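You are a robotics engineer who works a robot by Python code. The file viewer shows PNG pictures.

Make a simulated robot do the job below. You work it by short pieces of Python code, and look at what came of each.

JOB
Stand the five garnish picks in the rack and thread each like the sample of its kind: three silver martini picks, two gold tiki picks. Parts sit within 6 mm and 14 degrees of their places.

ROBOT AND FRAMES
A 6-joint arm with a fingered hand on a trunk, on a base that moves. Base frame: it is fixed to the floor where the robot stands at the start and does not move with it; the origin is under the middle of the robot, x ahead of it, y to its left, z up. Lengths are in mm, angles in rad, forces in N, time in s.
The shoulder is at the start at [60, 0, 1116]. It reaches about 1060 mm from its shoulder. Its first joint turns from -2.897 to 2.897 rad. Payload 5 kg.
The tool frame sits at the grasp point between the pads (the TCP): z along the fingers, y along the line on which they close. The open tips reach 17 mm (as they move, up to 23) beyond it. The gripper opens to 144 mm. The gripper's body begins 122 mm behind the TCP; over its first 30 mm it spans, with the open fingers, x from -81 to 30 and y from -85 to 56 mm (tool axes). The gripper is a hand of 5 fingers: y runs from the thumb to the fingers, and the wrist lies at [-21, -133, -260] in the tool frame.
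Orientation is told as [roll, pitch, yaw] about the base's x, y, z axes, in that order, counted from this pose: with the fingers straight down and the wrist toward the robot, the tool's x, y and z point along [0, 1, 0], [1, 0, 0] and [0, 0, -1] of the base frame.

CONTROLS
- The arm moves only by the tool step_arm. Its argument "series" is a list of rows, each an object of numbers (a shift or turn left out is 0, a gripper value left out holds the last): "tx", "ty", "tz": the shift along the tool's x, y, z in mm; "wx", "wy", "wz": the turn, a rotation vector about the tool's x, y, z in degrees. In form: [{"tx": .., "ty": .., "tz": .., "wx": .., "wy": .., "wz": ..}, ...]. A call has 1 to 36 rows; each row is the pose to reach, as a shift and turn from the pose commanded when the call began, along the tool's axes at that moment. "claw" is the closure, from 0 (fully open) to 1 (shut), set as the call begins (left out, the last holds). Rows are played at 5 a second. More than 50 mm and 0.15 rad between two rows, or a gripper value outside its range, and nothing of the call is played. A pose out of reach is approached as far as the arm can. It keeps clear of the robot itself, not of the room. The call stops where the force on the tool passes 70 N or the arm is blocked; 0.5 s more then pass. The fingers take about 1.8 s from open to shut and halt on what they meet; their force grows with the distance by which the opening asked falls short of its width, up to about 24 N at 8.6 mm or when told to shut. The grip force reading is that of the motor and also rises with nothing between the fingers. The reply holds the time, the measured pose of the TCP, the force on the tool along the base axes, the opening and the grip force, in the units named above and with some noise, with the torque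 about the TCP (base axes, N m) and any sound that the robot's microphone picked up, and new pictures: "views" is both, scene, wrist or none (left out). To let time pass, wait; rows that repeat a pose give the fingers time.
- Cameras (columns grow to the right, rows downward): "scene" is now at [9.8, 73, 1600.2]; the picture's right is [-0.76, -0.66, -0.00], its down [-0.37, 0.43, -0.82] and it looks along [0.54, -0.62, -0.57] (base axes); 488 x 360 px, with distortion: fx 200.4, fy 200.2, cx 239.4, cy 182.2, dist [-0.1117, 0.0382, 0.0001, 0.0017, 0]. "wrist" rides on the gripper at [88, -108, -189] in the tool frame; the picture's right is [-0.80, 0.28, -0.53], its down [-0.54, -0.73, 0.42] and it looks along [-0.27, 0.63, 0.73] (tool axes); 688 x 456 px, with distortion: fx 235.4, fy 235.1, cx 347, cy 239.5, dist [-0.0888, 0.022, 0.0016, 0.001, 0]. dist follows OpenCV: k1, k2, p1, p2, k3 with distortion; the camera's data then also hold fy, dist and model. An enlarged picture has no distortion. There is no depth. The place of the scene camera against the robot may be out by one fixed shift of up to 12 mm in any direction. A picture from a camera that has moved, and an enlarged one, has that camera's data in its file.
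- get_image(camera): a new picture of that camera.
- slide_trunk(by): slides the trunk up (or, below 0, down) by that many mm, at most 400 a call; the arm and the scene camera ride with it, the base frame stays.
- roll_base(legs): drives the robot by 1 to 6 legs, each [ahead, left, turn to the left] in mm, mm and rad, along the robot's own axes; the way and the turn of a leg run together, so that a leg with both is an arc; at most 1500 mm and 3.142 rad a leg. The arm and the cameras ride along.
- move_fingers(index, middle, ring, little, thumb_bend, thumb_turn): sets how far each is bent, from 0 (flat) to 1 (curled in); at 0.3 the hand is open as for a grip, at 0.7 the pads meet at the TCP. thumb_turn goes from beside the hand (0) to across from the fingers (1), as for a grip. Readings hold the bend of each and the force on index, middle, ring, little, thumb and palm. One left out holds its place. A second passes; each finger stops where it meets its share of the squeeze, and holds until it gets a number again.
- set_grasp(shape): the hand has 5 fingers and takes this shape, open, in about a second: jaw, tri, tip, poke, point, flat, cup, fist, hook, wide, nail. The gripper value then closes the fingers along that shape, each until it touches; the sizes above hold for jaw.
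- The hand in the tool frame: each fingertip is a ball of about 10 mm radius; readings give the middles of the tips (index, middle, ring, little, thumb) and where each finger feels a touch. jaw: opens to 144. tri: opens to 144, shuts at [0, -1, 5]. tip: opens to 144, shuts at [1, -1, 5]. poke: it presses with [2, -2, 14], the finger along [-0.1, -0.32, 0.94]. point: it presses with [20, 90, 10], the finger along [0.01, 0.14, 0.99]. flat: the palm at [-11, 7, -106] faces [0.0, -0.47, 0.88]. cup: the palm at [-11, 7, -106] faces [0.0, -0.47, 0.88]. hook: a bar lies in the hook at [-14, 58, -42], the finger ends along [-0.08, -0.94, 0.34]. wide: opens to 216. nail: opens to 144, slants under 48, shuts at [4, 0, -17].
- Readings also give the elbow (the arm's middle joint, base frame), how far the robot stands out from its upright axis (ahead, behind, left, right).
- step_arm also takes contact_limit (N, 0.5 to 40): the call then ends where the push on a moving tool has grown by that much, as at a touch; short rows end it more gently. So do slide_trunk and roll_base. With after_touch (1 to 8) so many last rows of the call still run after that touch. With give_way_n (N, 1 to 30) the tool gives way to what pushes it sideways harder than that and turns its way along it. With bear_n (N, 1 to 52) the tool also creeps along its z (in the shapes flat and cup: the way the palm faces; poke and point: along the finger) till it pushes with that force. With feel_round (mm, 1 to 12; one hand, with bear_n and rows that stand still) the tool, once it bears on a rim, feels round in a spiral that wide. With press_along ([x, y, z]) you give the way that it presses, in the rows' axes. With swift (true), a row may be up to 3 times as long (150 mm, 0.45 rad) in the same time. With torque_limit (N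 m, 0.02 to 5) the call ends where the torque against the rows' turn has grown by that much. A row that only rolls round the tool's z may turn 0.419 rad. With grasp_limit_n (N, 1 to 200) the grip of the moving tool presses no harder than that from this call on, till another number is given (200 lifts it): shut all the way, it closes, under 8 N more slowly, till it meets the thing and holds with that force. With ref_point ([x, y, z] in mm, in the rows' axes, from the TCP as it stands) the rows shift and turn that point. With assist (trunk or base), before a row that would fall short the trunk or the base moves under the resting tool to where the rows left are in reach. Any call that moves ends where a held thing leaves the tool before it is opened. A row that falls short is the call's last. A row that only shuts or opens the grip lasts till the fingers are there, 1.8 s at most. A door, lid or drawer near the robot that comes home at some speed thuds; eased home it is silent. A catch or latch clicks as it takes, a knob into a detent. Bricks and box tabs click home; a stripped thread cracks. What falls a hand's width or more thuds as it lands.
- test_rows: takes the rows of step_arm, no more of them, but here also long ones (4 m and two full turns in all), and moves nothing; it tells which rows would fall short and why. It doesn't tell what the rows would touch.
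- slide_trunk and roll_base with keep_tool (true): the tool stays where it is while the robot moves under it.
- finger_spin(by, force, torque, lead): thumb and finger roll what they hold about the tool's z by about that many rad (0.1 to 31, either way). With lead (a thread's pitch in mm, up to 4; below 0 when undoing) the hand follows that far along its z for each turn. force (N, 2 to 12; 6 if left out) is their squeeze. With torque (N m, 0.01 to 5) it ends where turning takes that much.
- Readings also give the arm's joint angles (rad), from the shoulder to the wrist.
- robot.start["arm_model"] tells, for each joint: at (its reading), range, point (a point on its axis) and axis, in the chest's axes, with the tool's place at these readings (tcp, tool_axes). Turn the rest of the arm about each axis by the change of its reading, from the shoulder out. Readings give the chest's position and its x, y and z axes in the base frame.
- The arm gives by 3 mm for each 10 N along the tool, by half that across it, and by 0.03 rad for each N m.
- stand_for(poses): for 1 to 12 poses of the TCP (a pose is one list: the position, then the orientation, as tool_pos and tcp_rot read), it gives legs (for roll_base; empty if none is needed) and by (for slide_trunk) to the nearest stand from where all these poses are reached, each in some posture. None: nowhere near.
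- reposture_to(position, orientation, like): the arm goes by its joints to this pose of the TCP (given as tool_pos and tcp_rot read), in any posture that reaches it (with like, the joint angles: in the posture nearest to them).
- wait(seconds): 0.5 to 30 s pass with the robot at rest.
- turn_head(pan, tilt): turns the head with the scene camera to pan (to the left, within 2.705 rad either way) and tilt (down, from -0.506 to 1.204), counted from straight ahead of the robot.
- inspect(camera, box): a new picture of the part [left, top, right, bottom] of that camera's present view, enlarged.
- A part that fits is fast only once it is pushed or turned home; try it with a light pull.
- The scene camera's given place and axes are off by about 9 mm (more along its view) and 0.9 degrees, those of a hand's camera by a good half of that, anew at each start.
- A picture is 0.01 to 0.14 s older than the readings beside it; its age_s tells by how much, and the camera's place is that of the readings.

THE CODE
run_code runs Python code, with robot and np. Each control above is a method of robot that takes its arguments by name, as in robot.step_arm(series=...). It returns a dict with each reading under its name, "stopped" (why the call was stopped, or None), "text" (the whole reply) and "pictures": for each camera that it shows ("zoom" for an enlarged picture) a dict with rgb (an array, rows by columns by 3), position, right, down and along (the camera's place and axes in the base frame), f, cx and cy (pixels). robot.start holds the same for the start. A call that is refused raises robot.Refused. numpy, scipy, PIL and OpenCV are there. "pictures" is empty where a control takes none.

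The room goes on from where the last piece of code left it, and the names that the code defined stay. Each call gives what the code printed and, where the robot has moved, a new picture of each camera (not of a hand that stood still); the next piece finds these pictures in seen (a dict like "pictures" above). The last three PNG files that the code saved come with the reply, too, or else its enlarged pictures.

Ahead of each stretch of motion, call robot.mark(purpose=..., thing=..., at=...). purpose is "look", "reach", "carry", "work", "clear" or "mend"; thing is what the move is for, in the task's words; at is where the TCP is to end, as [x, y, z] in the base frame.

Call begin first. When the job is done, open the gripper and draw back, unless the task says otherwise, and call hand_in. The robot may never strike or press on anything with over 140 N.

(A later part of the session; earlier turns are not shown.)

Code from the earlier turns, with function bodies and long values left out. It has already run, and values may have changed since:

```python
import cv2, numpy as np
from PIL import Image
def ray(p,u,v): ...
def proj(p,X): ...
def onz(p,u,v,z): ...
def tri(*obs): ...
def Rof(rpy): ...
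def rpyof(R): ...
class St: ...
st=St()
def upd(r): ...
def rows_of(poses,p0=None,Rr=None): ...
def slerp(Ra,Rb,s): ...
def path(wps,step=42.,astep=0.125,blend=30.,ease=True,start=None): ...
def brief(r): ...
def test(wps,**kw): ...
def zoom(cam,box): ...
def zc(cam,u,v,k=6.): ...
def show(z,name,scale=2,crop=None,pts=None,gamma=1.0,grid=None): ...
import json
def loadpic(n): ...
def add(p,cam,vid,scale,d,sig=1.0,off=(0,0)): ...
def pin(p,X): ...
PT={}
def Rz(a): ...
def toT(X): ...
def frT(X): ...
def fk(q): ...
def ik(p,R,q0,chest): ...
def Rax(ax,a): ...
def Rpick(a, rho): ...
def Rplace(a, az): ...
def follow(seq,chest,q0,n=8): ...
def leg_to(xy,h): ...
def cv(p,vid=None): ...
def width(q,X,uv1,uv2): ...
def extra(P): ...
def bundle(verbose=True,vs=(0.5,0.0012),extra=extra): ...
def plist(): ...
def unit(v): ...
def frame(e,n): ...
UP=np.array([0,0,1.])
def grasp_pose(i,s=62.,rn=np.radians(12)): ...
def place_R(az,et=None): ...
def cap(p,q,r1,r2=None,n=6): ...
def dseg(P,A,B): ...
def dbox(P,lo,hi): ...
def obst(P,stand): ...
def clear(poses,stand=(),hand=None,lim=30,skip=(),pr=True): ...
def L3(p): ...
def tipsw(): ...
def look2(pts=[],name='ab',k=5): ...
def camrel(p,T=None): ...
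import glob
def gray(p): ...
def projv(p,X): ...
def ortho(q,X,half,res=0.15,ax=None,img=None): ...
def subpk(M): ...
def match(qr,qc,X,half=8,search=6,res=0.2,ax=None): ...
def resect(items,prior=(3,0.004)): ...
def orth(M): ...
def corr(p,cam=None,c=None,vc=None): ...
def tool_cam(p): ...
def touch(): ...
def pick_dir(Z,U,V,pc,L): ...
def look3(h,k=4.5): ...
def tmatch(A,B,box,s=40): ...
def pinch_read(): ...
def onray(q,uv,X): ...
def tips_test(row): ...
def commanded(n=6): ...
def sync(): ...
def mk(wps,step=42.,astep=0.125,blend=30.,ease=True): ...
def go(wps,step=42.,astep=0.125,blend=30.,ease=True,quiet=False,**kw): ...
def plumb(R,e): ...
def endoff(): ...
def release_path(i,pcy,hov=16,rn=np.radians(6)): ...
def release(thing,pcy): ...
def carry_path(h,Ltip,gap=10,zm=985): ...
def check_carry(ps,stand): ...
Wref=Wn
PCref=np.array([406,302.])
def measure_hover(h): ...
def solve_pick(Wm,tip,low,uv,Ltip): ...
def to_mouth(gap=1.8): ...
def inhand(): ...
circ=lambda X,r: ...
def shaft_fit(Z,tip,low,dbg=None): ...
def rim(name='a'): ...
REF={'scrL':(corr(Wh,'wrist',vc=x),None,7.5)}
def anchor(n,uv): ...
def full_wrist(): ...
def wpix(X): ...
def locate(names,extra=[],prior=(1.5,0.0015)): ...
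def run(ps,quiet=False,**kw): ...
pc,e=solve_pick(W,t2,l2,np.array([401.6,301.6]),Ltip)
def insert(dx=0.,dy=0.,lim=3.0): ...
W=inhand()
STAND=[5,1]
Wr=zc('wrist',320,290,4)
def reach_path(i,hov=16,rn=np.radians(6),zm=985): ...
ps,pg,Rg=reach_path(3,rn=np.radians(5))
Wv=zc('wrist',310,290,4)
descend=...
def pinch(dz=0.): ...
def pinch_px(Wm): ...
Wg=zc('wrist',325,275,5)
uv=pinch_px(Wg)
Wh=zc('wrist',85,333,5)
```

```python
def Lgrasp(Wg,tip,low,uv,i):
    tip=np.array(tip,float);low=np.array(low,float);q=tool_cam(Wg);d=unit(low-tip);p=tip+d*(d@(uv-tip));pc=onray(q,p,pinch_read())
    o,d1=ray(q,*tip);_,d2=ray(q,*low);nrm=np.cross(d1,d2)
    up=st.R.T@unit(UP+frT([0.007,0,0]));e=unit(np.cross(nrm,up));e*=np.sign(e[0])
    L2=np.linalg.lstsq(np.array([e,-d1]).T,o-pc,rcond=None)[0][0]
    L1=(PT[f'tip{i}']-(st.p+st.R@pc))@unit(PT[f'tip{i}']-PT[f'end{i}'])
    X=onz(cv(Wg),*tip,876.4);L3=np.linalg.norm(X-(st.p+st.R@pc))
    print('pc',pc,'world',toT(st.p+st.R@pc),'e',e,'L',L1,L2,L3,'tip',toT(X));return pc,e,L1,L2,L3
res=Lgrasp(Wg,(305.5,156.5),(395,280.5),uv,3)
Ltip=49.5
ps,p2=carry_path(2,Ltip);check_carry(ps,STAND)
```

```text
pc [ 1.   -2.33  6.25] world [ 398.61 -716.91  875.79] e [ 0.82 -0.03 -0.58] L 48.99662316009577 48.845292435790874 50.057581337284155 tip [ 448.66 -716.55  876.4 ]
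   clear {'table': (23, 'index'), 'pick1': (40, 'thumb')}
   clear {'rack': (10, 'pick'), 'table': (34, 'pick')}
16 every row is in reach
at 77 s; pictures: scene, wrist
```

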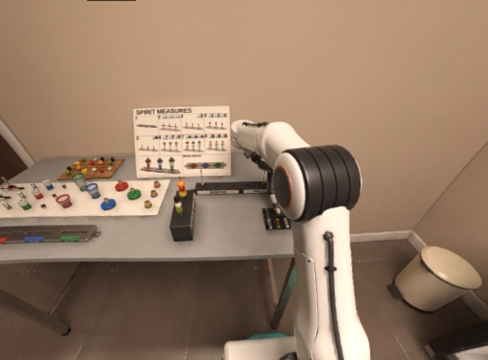

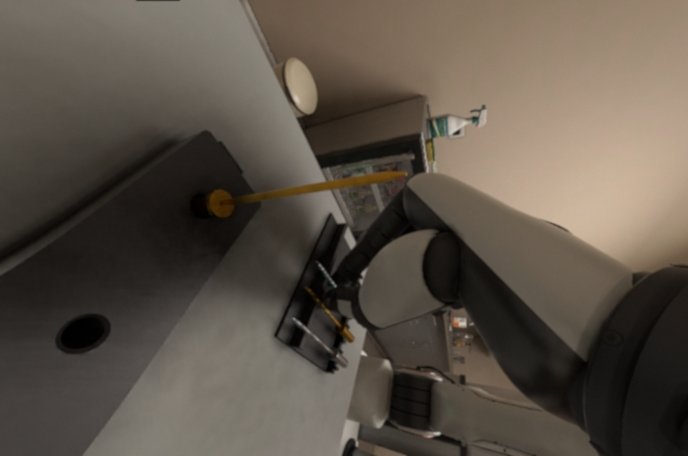

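```python
c=[f for f in sorted(glob.glob('pics/*_zoom.json')) if abs(json.load(open(f))['f']-Wg['f'])<1 and abs(json.load(open(f))['cx']-Wg['cx'])<1]
for f in c[:12]: print(f,json.load(open(f))['position'])
```

```text
pics/051_zoom.json [429.3, -793.4, 995.3]
pics/056_zoom.json [428.9, -794.2, 996.5]
pics/060_zoom.json [430.6, -774.6, 983.2]
pics/071_zoom.json [430.7, -774.9, 983.0]
pics/073_zoom.json [430.8, -774.4, 982.3]
pics/077_zoom.json [430.8, -774.5, 982.2]
pics/081_zoom.json [431.9, -773.7, 1006.0]
pics/084_zoom.json [431.9, -773.7, 1006.0]
pics/091_zoom.json [348.6, -647.9, 1157.6]
pics/101_zoom.json [339.1, -662.9, 1149.9]
pics/108_zoom.json [340.7, -660.9, 1136.9]
pics/119_zoom.json [341.4, -662.5, 1130.3]
at 77 s; pictures: none, as the robot has not moved
```

```python
Z77=loadpic('077_zoom')|{'cam':'wrist','tool':(np.array([231.1,-841.4,881.3]),Rof([-0.616,-0.02,-1.792]))}
sv=(st.p,st.R,st.r);st.p,st.R=Z77['tool'];st.r=dict(sv[2],fingertips=[[1.6,9.1,7.1],[0,0,0],[0,0,0],[0,0,0],[-1.3,-10.4,5.5]],text='touch: [[1.0, 1.1, 6.1], -, -, -, [-0.1, -2.4, 5.1]]')
uv_=pinch_px(Z77);t_,l_=shaft_fit(Z77,(310,141),(401,272));print(t_,l_);Lgrasp(Z77,t_,l_,uv_,5)
st.p,st.R,st.r=sv
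robot.mark(purpose='carry',thing='silver martini pick',at=L3(p2-[0,0,29]))
r=run(ps);print(r['fingertips'],r['joint angles'])
Wm=zc('wrist',325,275,5);uv=pinch_px(Wm);show(Wm,'a',4,crop=(270,110,520,340),grid=20,gamma=0.6,pts=[uv])
sh=locate(['scrL','cRed','cBlue','cGreen'])
```

```text
thumb [  6.27 -10.88] 0.71 index [  6.83 -15.71] 0.61 pinch px [412.55 288.71] read [ 0.3  -0.65  5.95] [412.39 290.86]
shaft fit [-1.24  0.21  7.31] inliers 0.78
[308.98 141.71] [400.16 272.59]
pc [ 0.57 -0.41  5.93] world [ 394.58 -776.38  876.12] e [ 0.82 -0.02 -0.57] L 52.19540355212222 50.24695256478447 50.98523843556585 tip [ 445.56 -775.43  876.4 ]
t 80.7 pos [436.8, -599.6, 960.1] rot [0.866, 0.081, -1.332] F [-0.2, -0.4, -0.9] w 0.1 gf 3.8 ff [4.8, 0.1, 0.1, 0.1, 4.7, 0.0] stopped None
   err [-1.42 -0.63  0.09] [ 0.04  0.07 -0.08] touch: [[0.2, 0.4, 5.9], -, -, -, [1.7, -3.5, 6.2]]
[[2.3, 6.7, 6.1], [-12.2, -5.0, -77.2], [-34.3, -6.7, -87.9], [-51.3, -9.1, -95.6], [0.1, -12.1, 5.2]] [-0.534, -0.052, 0.0, 2.049, -1.365, 0.862, 2.508]
thumb [-0.21 -7.41] 0.82 index [ 4.98 -9.55] 0.47 pinch px [408.39 293.52] read [ 1.07 -2.12  5.85] [407.48 294.94]
   scrL 0.99 [2.46 7.36]   cRed 0.99 [2.15 3.85]   cBlue 0.99 [4.26 2.77]   cGreen 0.88 [4.17 2.39]
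   shift at tcp [ 2.43 -0.15 -0.52] rot [-0.05 -0.02  0.12] res [ 0.33 -0.08  0.03 -0.07 -0.31  0.09 -0.04  0.05]
at 81 s; pictures: scene, wrist, a.png
```

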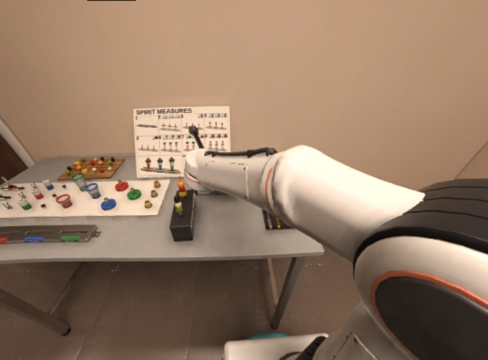

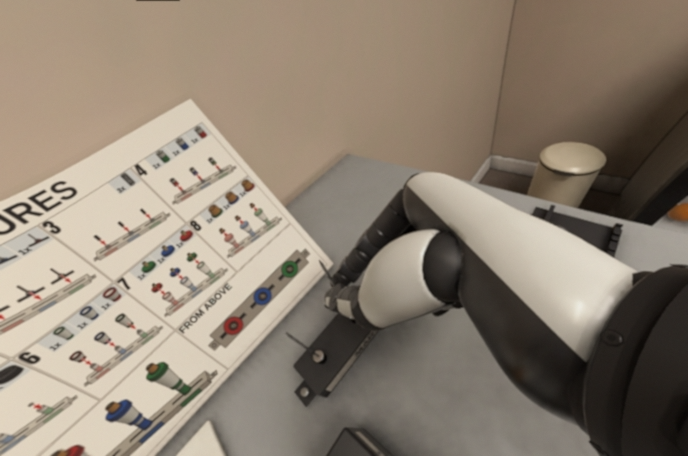

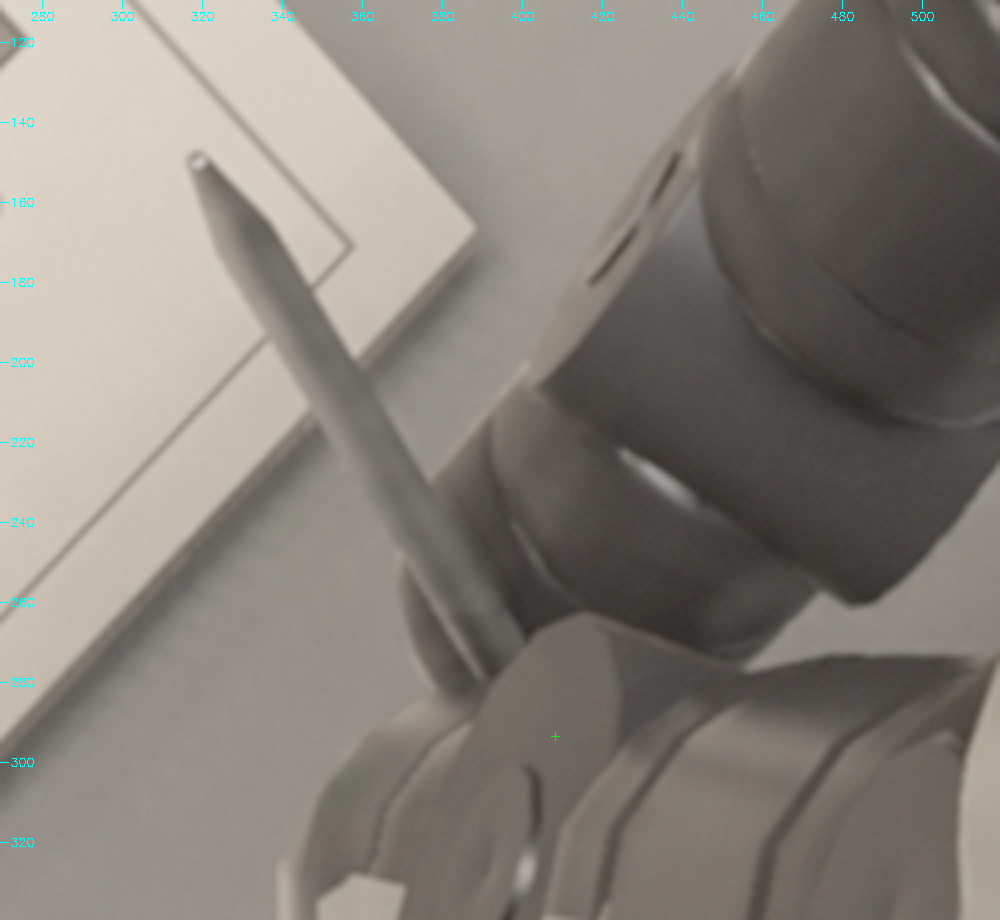

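```python
t2,l2=shaft_fit(Wm,(319,150),(395.5,274));hole=PT['h2']-sh(PT['h2'])
def wedge(Ls,t2,l2,uv,name='a'):
    global pc,e,Ltip
    Zs=[zc('wrist',350,318,6) for i in range(3)];im=np.clip(np.mean([z['rgb'] for z in Zs],0)*2.,0,255).astype(np.uint8);q=tool_cam(Zs[0]);ims=[]
    for Ltip in Ls:
        pc,e=solve_pick(Wm,t2,l2,uv,Ltip);print(Ltip,'end off',endoff());F=frame(e,[0,1,0]);E=pc-e*(112-Ltip)
        pts=[pin(q,E+e*1+4.5*(F[:,1]*np.cos(t)+F[:,2]*np.sin(t))) for t in np.linspace(0,2*np.pi,17)]
        ims.append(show(im,None,6,crop=(320,190,400,275),grid=10,gamma=0.6,pts=pts))
    ims[0]=ims[0];Image.fromarray(np.hstack(ims)).save(name+'.png')
    show(im,'b',6,crop=(300,180,420,285),grid=10,gamma=0.6,pts=[pin(cv(Zs[0]),X) for X in circ(hole,6)])
wedge((49,50,51),t2,l2,uv)
```

```text
shaft fit [-0.34  0.17  8.08] inliers 0.68
pinch px [407.65 293.98] pc [ 1.14 -1.95  5.78] e [ 0.79 -0.02 -0.61] e.n 2.530734948344252 tilt [ 3.8  -2.15]
49 end off [-2.56  0.61  9.65]
pinch px [407.65 293.98] pc [ 1.14 -1.95  5.78] e [ 0.78 -0.03 -0.63] e.n 1.6046919591608608 tilt [ 2.68 -1.76]
50 end off [-1.27  0.15 10.56]
pinch px [407.65 293.98] pc [ 1.14 -1.95  5.78] e [ 0.77 -0.05 -0.64] e.n 0.732330769070488 tilt [ 1.62 -1.4 ]
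51 end off [-0.09 -0.27 11.51]
at 81 s; pictures: a.png, b.png
```

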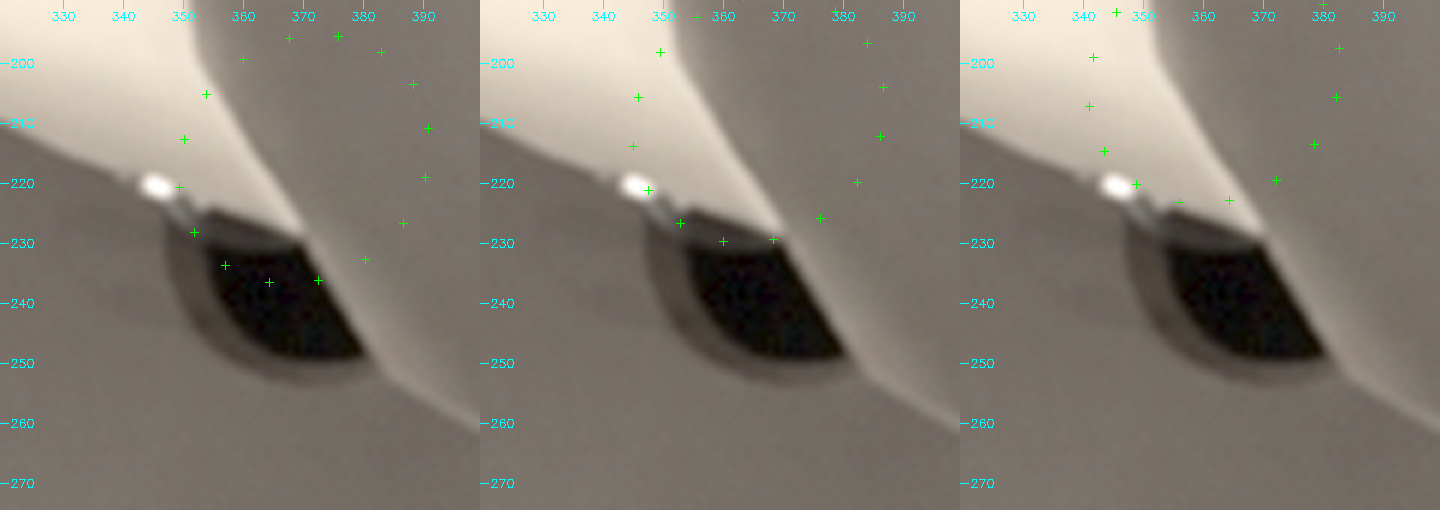

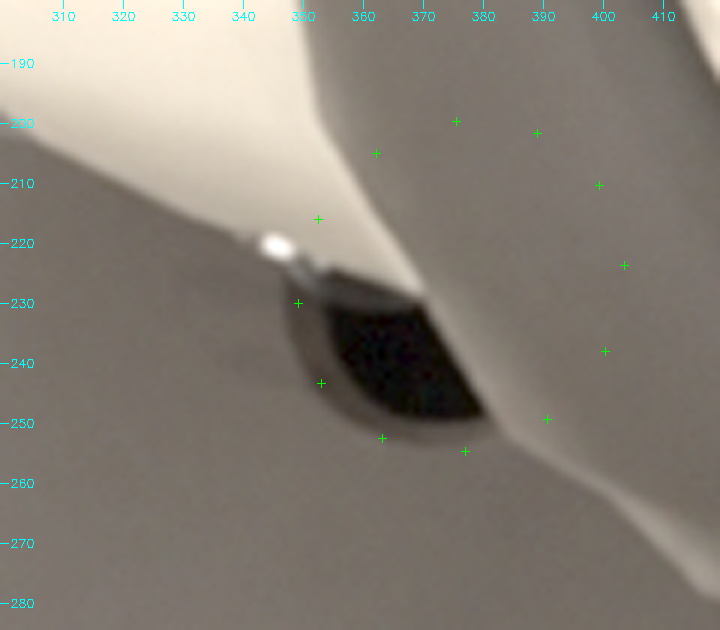

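```python
Ltip=49.8;pc,e=solve_pick(Wm,t2,l2,uv,Ltip)
BIAS=frT([1.0,-0.5,-0.9])
def to_mouth(h,gap=2.2):
    global W,Wm,sh,hole,pc,e,t2,l2,uv
    Rv=plumb(st.R,e);Rv_c=Rv@st.R.T@st.Rc;pv=PT[f'h{h}']+[0,0,gap]-Rv@(pc-e*(112-Ltip))-BIAS
    r=run([(st.pc*0.4+pv*0.6+[0,0,1],slerp(st.Rc,Rv_c,0.85)),(pv+[0,0,1],Rv_c),(pv,Rv_c)])
    W=zc('wrist',325,275,5);tp=pin(tool_cam(Wm),pc+e*Ltip);dt,m=tmatch(Wm,W,(int(tp[0])-8,int(tp[1])-8,int(tp[0])+22,int(tp[1])+28),s=25)
    db,m2=tmatch(Wm,W,(345,325,380,392));print('tip moved',dt,m,'thumb',db,m2)
    t2=t2+dt;l2=l2+dt*0.15+db*0.85;uv=uv+db;Wm=W;pc,e=solve_pick(W,t2,l2,uv,Ltip)
    sh=locate(LOC);hole=PT[f'h{h}']-sh(PT[f'h{h}']);print('end off',endoff(),'true-cmd',toT(sh(st.p)+st.p-st.pc),'descending state',toT(st.pc+BIAS+st.R@(pc-e*(112-Ltip))-PT[f'h{h}']));rim()
LOC=['scrL','cRed','cBlue','cGreen']
to_mouth(2)
```

```text
pinch px [407.65 293.98] pc [ 1.14 -1.95  5.78] e [ 0.78 -0.03 -0.62] e.n 1.7854328695240418 tilt [ 2.9  -1.84]
t 81.6 pos [437.6, -598.0, 952.0] rot [0.901, 0.03, -1.329] F [0.1, -0.1, 0.2] w 0.1 gf 3.6 ff [4.8, 0.1, 0.0, 0.0, 4.9, 0.1] stopped None
   err [ 0.76 -0.42 -0.36] [ 0.07 -0.11 -0.02] touch: [[1.7, 0.2, 5.6], -, -, -, [1.4, -3.0, 5.6]]
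tip moved [-2.08 -0.1 ] 0.9388154149055481 thumb [ 0.08 -0.06] 0.974473774433136
pinch px [407.71 293.94] pc [ 1.23 -2.05  5.56] e [ 0.79 -0.03 -0.62] e.n 1.776752141543849 tilt [0.23 0.19]
   scrL 1.0 [-2.09 -1.97]   cRed 1.0 [-0.92 -3.5 ]   cBlue 1.0 [ 0.57 -3.94]   cGreen 0.89 [-0.04 -3.97]
   shift at tcp [ 0.29  0.42 -1.34] rot [-0.01 -0.    0.11] res [ 0.28 -0.09 -0.03 -0.04 -0.31  0.07  0.04  0.08]
end off [-0.35  0.33  1.62] true-cmd [ 1.05  0.   -1.7 ] descending state [-0.4  -0.17  2.42]
at 82 s; pictures: scene, wrist, a.png
```

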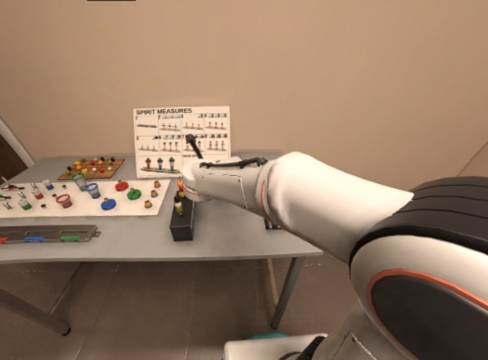

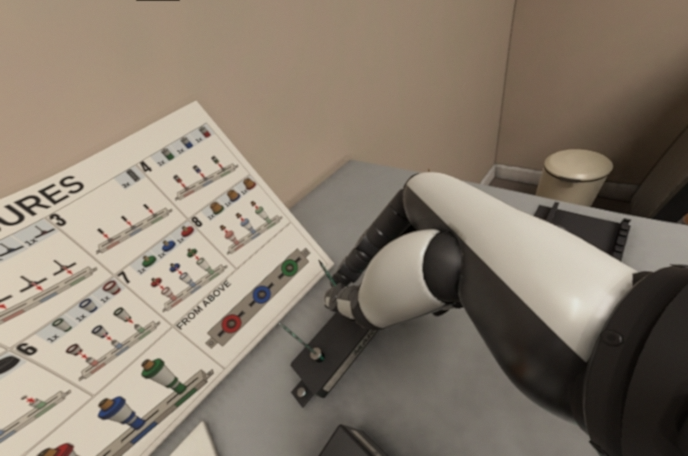

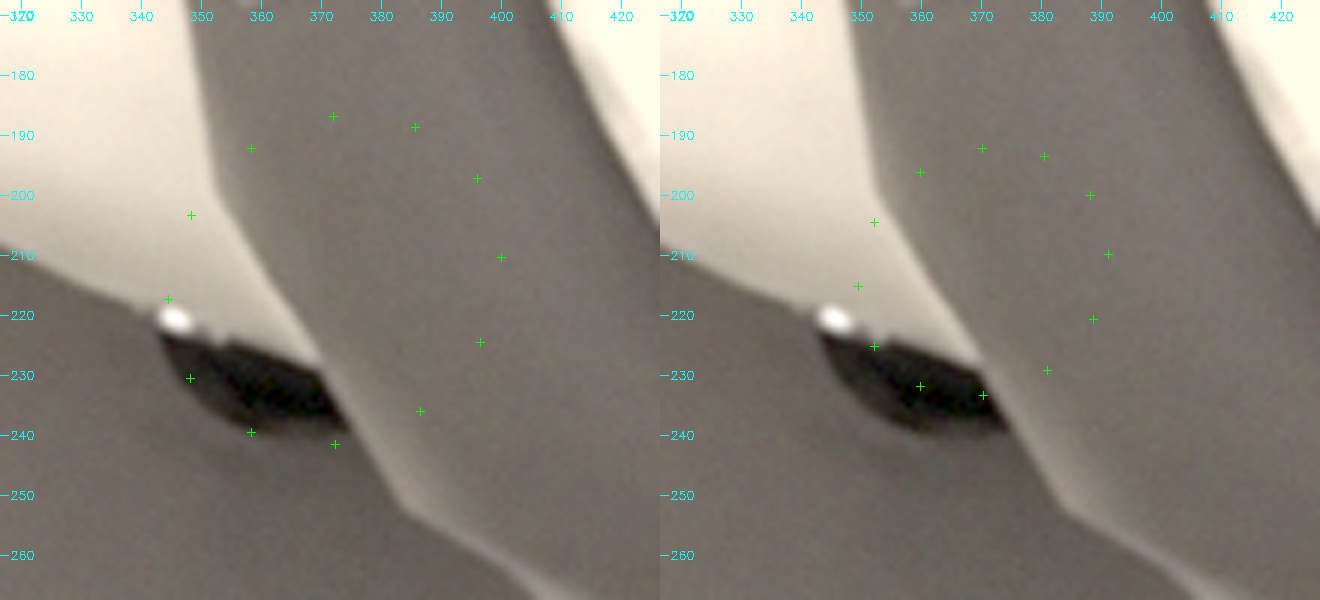

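```python
def insert(dx=0.,dy=0.,lim=3.0):
    z0=endoff()[2];p1=st.pc+frT([dx,dy,0])
    r=run([(p1+[0,0,-z0-d],st.Rc) for d in (-0.3,1.2,3,6,10.5,15,18,20,21.5)],contact_limit=lim,quiet=True);brief(r);print('end off',endoff());return r
r=insert(0.3,-0.1);W=inhand();show(W,'a',2,grid=50,gamma=0.6,pts=[pin(tool_cam(W),pc+e*Ltip),pin(cv(W),PT['h2']+[0,0,93])])
```

```text
t 83.7 pos [438.0, -598.6, 929.9] rot [0.901, 0.03, -1.329] F [-0.2, 0.0, 3.1] w 0.1 gf 3.3 ff [5.1, 0.0, 0.0, 0.0, 5.3, 0.0] stopped None
end off [  0.16  -0.18 -20.48]
thumb (array([2.31, 0.5 ], dtype=float32), 0.8394082188606262) tip (array([-1.7 , -2.21]), 0.8820964694023132)
at 84 s; pictures: scene, wrist, a.png
```

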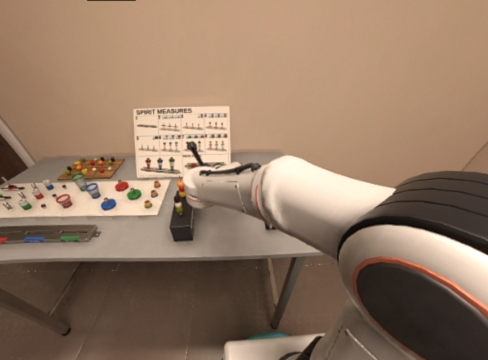

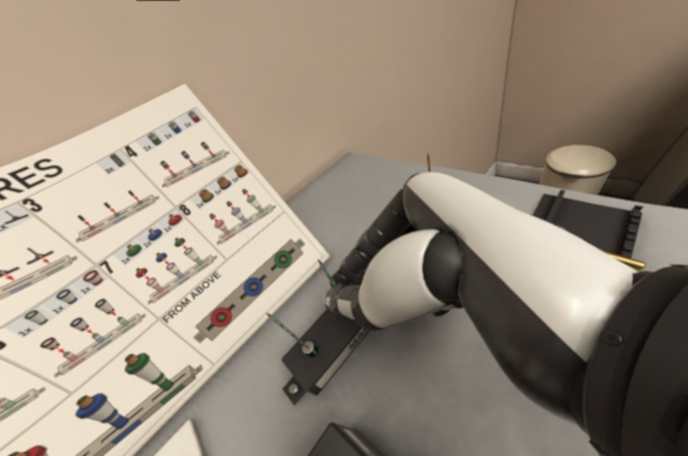

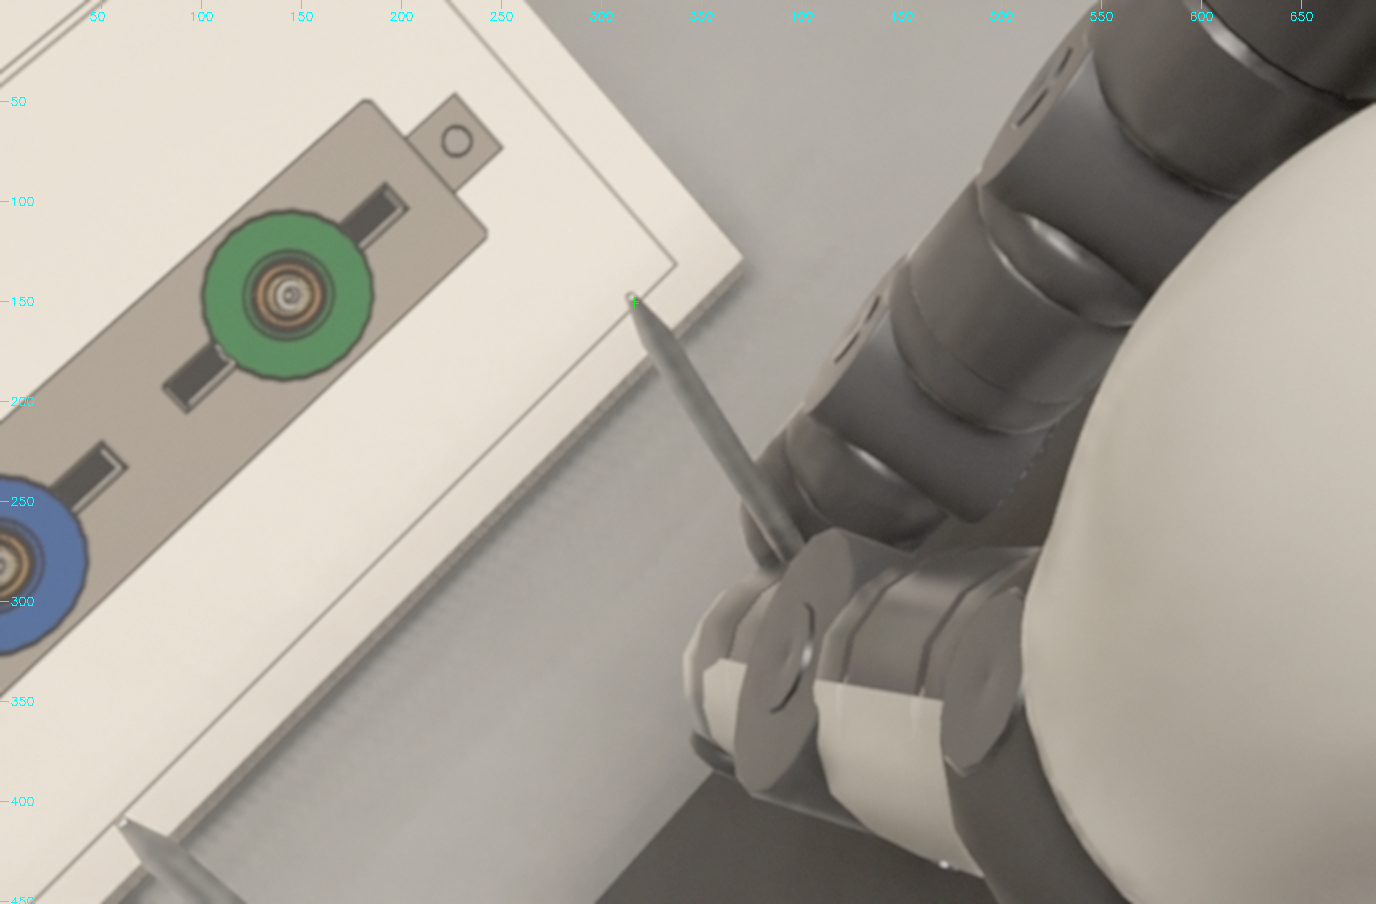

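```python
qh=cv(Wh);qh['cx']+=-0.7;qh['cy']+=1.5
for i in range(1,6): REF[f'h{i}']=(dict(qh,position=qh['position']+PT[f'h{i}']-PT['h4']),None,7.5)
STAND=[5,1,2]
r=release('silver martini pick',pc[1])
PT['tip2']=PT['tip2']+frT([0,0.7,0]);PT['end2']=PT['end2']+frT([0,0.7,0])
ps,pg,Rg=reach_path(2,rn=np.radians(5));b=clear(ps,STAND,lim=45);t=robot.test_rows(series=rows_of(ps,st.pc,st.Rc))['text'].split('\n')[0];print(len(ps),t)
if t.startswith('every') and min(v[0] for v in b.values())>15:
    robot.mark(purpose='reach',thing='gold tiki pick',at=L3(pg))
    r=run(ps)
    if np.abs(toT(st.p-st.pc)).max()<2.5: r=descend(pg,Rg)
    Wa,Sg=look2([PT[n] for n in('tip2','c2','tip1','c1','end2')])
```

```text
t 85.8 pos [407.5, -602.7, 941.3] rot [0.901, 0.03, -1.327] F [0.2, -0.3, 0.5] w 9.5 gf 0.1 ff [0.0, 0.0, 0.1, 0.1, 0.1, 0.1] stopped None
   err [-0.6   1.07  0.01] [ 0.07 -0.11  0.1 ] None
   clear {'pick2': (28, 'thumb'), 'table': (24, 'index')}
15 every row is in reach
t 89.3 pos [253.2, -758.0, 896.6] rot [-0.622, -0.015, -1.823] F [-1.0, 0.0, -0.3] w 9.5 gf 0.0 ff [0.0, 0.1, 0.0, 0.0, 0.0, 0.1] stopped None
   err [ 0.85  1.21 -1.41] [ 0.06  0.14 -0.25] None
t 90.4 pos [253.4, -758.8, 882.4] rot [-0.62, -0.013, -1.824] F [-0.1, 0.2, -0.4] w 9.5 gf 0.0 ff [0.1, 0.0, 0.0, 0.1, 0.1, 0.0] stopped None
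   err [1.21 0.46 0.59] [ 0.14  0.   -0.3 ] None
   off [1.21 0.46 0.39] [[1.0, 14.0, 4.8], [-11.6, -5.5, -66.9], [-34.5, -10.2, -79.0], [-52.4, -11.3, -87.7], [0.3, -14.0, 3.9]]
at 91 s; pictures: scene, wrist, a.png, b.png
```

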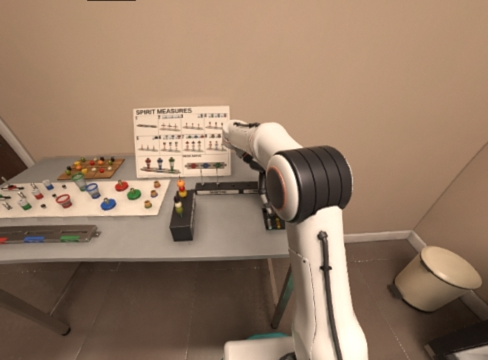

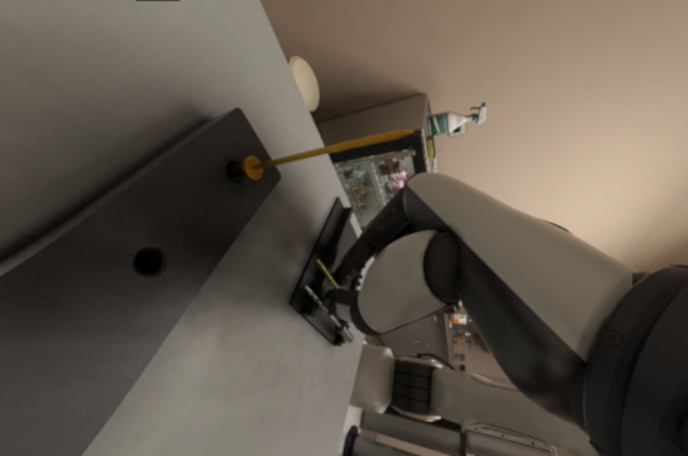

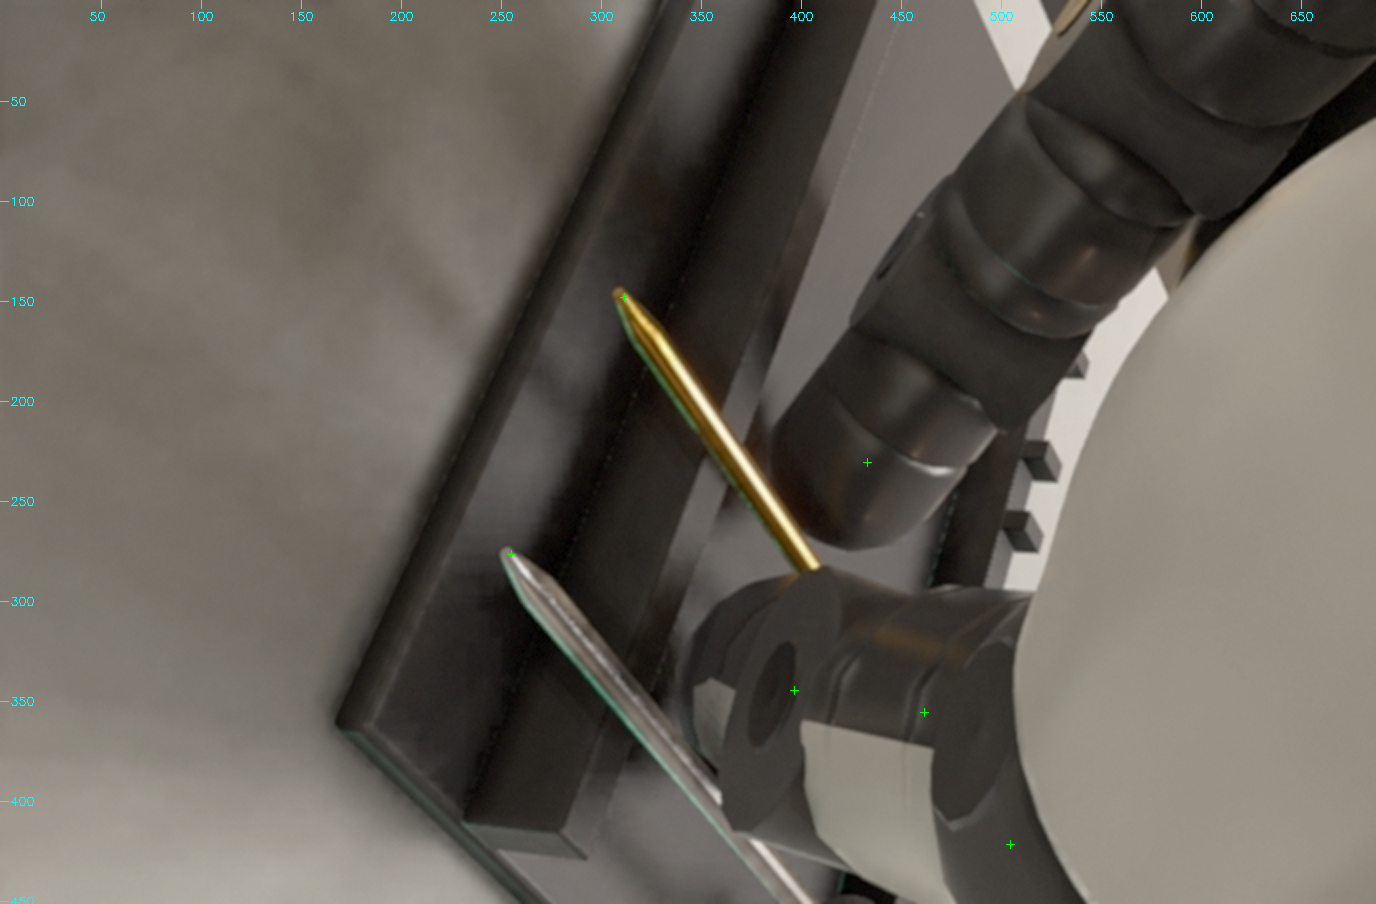

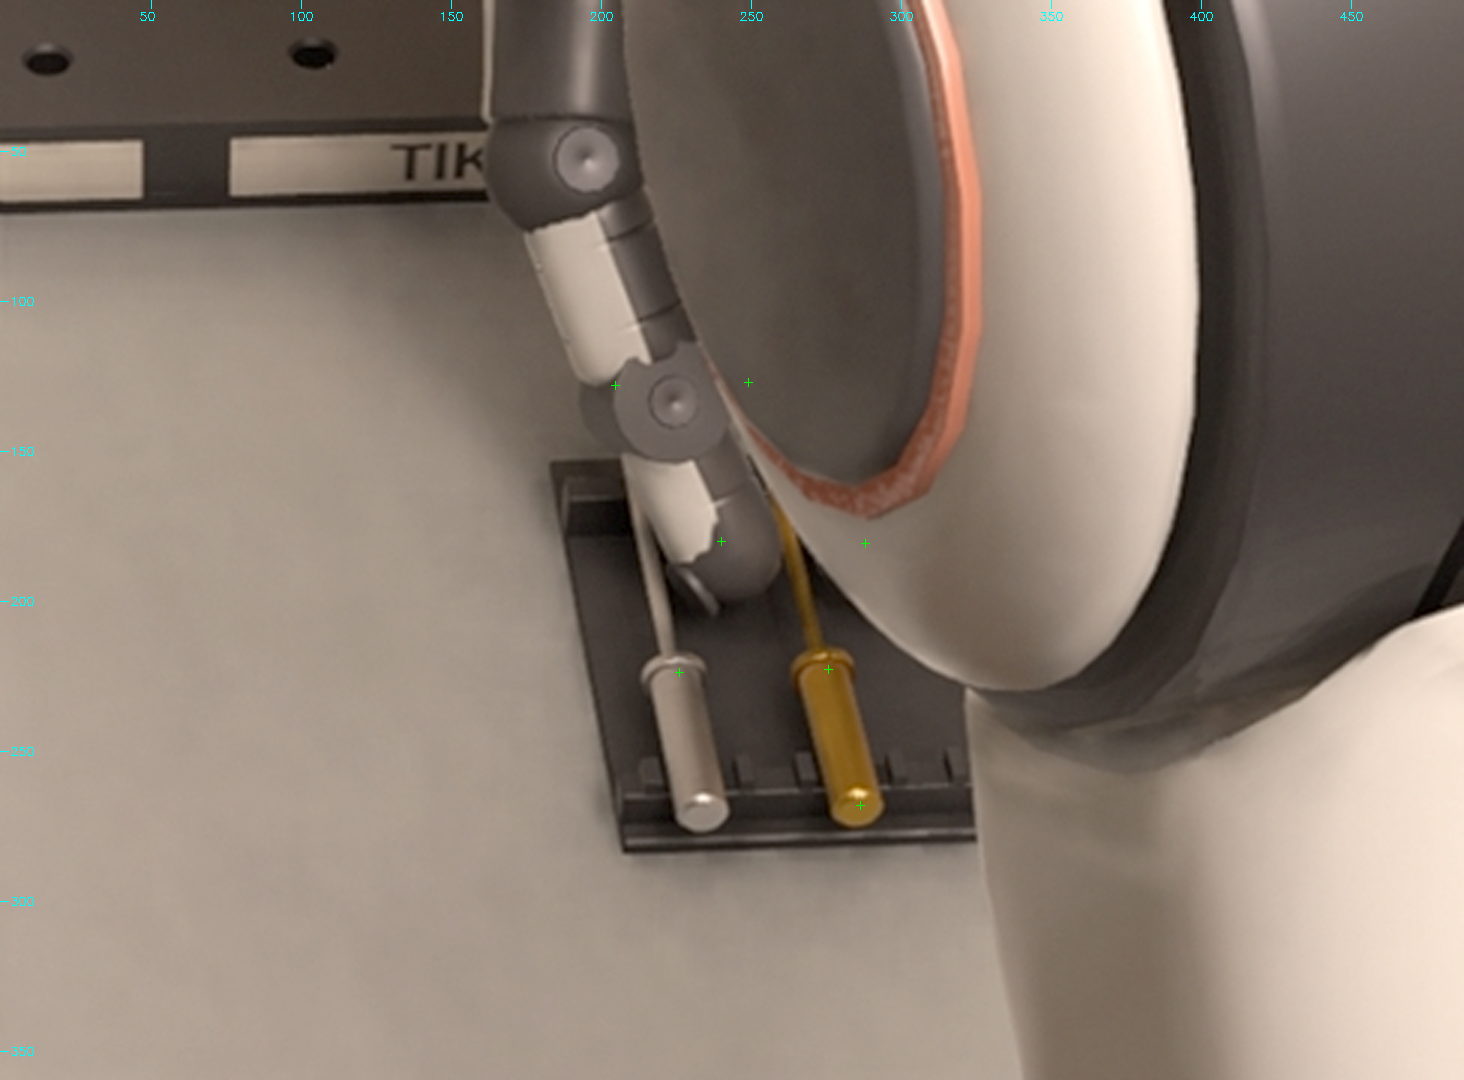

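```python
E1=unit([0.78,-0.04,-0.62]);PC1=np.array([1.1,-2.6,5.9])
r=pinch(-0.3)
Wg=zc('wrist',325,275,5);uvg=pinch_px(Wg);show(Wg,'c',4,crop=(270,110,520,340),grid=20,gamma=0.6,pts=[uvg])
pc0=onray(tool_cam(Wg),uvg,pinch_read());L1=(PT['tip2']-(st.p+st.R@pc0))@unit(PT['tip2']-PT['end2']);Ltip=L1+0.8;print('L1',L1)
sh=locate(['h4'])
ps,p2=carry_path(4,Ltip);check_carry(ps,STAND)
ff=r['finger forces']
if min(ff[0],ff[4])>3 and min(v[0] for v in clear(ps,STAND,lim=45,pr=False).values())>12:
    robot.mark(purpose='carry',thing='gold tiki pick',at=L3(p2-[0,0,29]))
    r=run(ps);print(r['fingertips'],r['joint angles'])
    Wm=zc('wrist',325,275,5);uv=pinch_px(Wm);show(Wm,'a',4,crop=(270,110,520,340),grid=20,gamma=0.6,pts=[uv])
    LOC=['h3','cBlue','cGreen'];sh=locate(LOC)
```

```text
t 91.8 pos [253.5, -759.3, 881.9] rot [-0.62, -0.014, -1.824] F [0.5, 0.5, 1.9] w 1.5 gf 2.7 ff [2.5, 0.0, 0.0, 0.1, 2.3, 0.1] stopped None
   err [ 1.4  -0.    0.39] [ 0.08  0.02 -0.3 ] touch: [[2.4, 3.9, 5.5], -, -, -, [0.7, -0.7, 4.8]]
[[1.8, 9.4, 5.3], [-11.3, -5.2, -74.2], [-36.3, -8.5, -84.6], [-52.4, -9.9, -93.4], [0.6, -10.6, 4.2]]
thumb [  4.74 -15.39] 0.64 index [ 21.09 -40.  ] 0.35 pinch px [418.91 274.3 ] read [1.38 0.5  4.95] [412.42 282.44]
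L1 46.59684657443222
   h4 0.95 [-4.08 -7.68]
   shift at tcp [-0.6   0.36  0.13] rot [ 0.  0. -0.] res [0.   0.01]
   clear {'table': (23, 'index'), 'pick5': (25, 'index')}
   clear {'rack': (13, 'pick'), 'table': (37, 'pick')}
16 every row is in reach
at 92 s; pictures: scene, wrist, c.png
```

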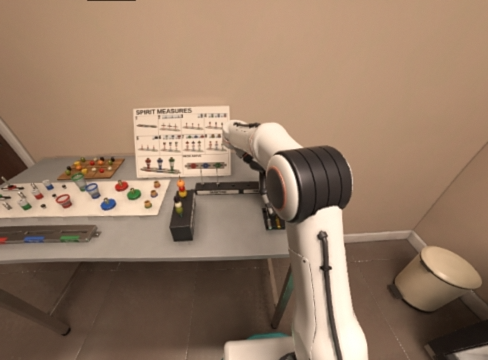

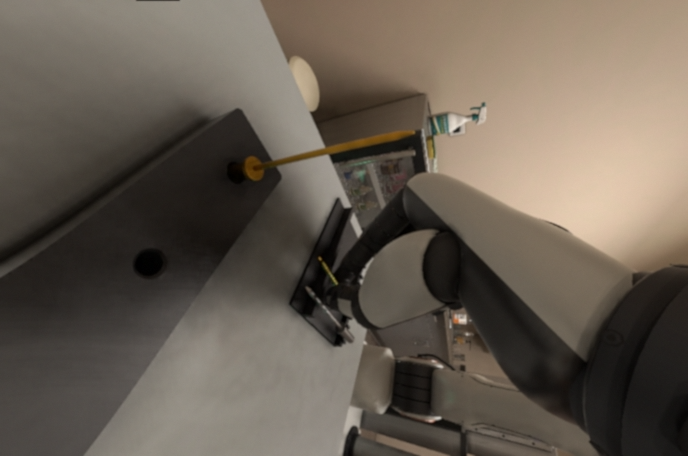

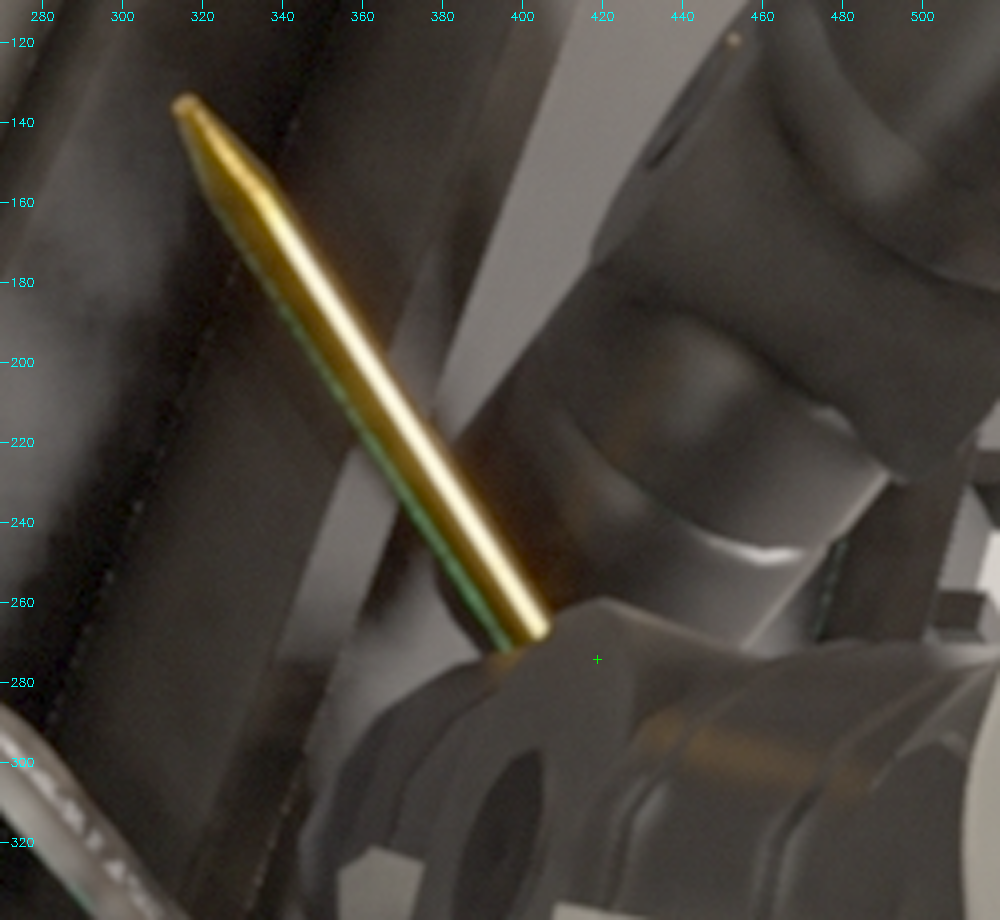

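```python
r=run([(st.pc,st.Rc)]*2,claw=0.99,grasp_limit_n=5.5);print(r['fingertips'])
Wg=zc('wrist',325,275,5);uvg=pinch_px(Wg);show(Wg,'c',4,crop=(270,110,520,340),grid=20,gamma=0.6,pts=[uvg])
pc0=pinch_read();L1=(PT['tip2']-(st.p+st.R@pc0))@unit(PT['tip2']-PT['end2']);Ltip=L1+0.8;print('L1',L1)
```

```text
t 92.3 pos [253.5, -759.3, 881.9] rot [-0.62, -0.014, -1.824] F [-0.2, -0.3, 1.0] w 1.5 gf 3.0 ff [2.7, 0.0, 0.1, 0.0, 2.5, 0.0] stopped None
   err [ 1.4  -0.    0.39] [ 0.08  0.02 -0.3 ] touch: [[1.7, 3.2, 6.6], -, -, -, [1.1, -0.6, 5.2]]
[[1.8, 9.4, 5.3], [-12.1, -5.0, -75.8], [-36.5, -8.4, -85.8], [-51.4, -10.4, -93.9], [0.6, -10.6, 4.2]]
thumb [  5.93 -15.78] 0.62 index [ 21.06 -40.  ] 0.35 pinch px [419.49 274.11] read [1.3  0.35 5.33] [411.57 283.7 ]
L1 47.24750084475079
at 92 s; pictures: scene, wrist, c.png
```

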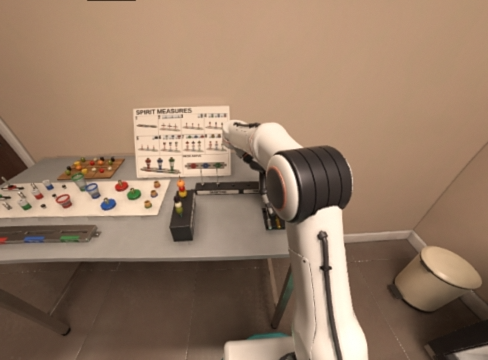

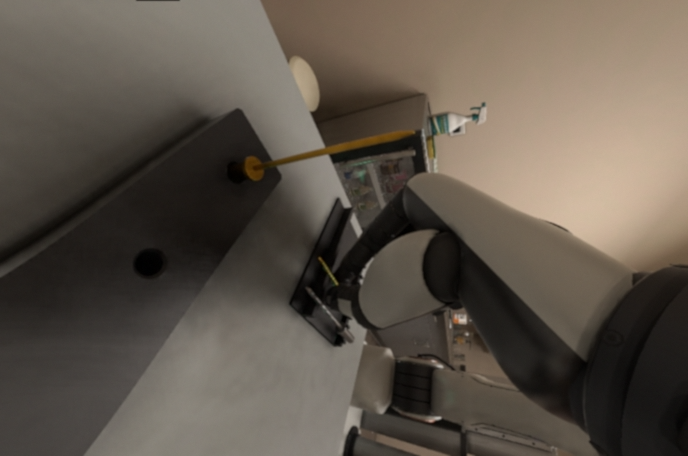

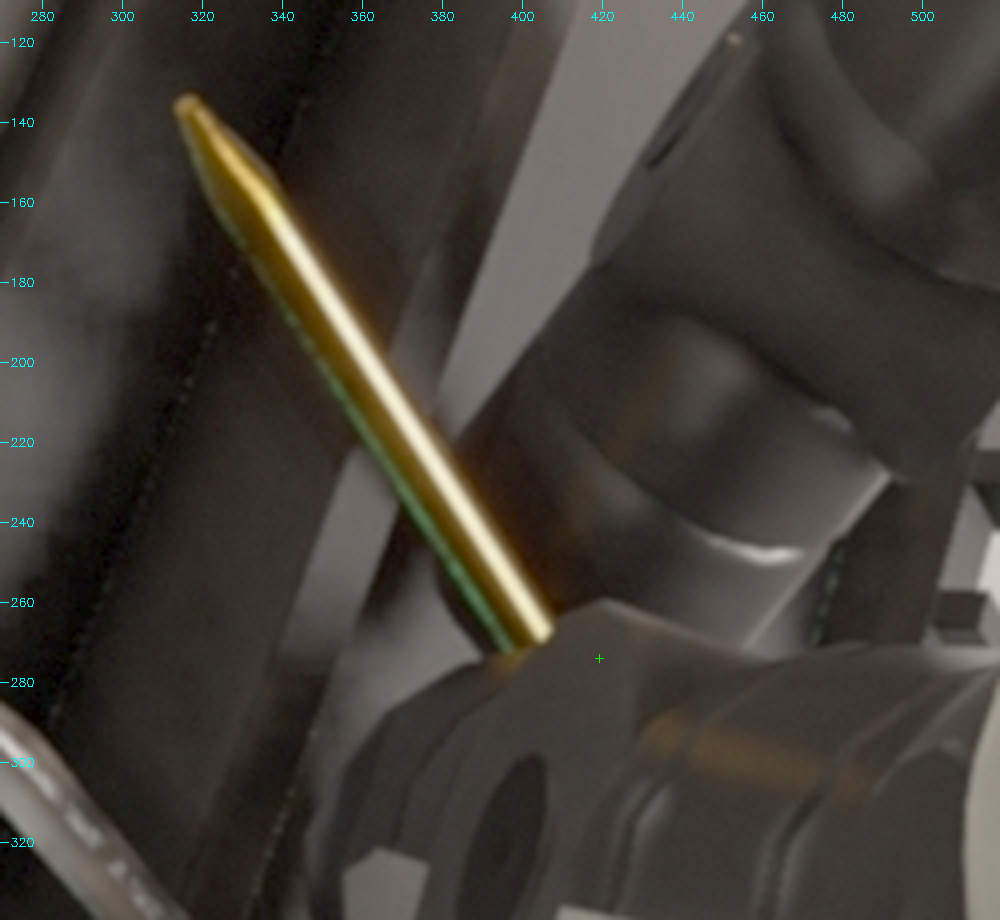

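```python
r=run([(st.pc,st.Rc)]*2,claw=0.994,grasp_limit_n=5);print(r['fingertips'])
Wg=zc('wrist',325,275,5);uvg=pinch_px(Wg);show(Wg,'c',4,crop=(270,110,520,340),grid=20,gamma=0.6,pts=[uvg])
pc0=pinch_read();L1=(PT['tip2']-(st.p+st.R@pc0))@unit(PT['tip2']-PT['end2']);Ltip=L1+0.8;print('L1',L1)
```

```text
t 92.8 pos [253.5, -759.3, 881.9] rot [-0.62, -0.014, -1.824] F [-0.4, -0.2, 1.3] w 1.5 gf 2.7 ff [2.7, 0.1, 0.0, 0.1, 2.5, 0.0] stopped None
   err [ 1.4  -0.    0.39] [ 0.08  0.02 -0.3 ] touch: [[1.5, 3.2, 6.5], -, -, -, [0.7, -0.7, 5.0]]
[[1.8, 9.4, 5.3], [-12.1, -5.0, -75.8], [-36.5, -8.4, -85.8], [-51.4, -10.4, -93.9], [0.6, -10.6, 4.2]]
thumb [  5.96 -15.88] 0.62 index [ 21.18 -40.  ] 0.36 pinch px [419.57 274.06] read [1.15 0.33 5.25] [412.29 284.05]
L1 47.325972837891236
at 93 s; pictures: scene, wrist, c.png
```

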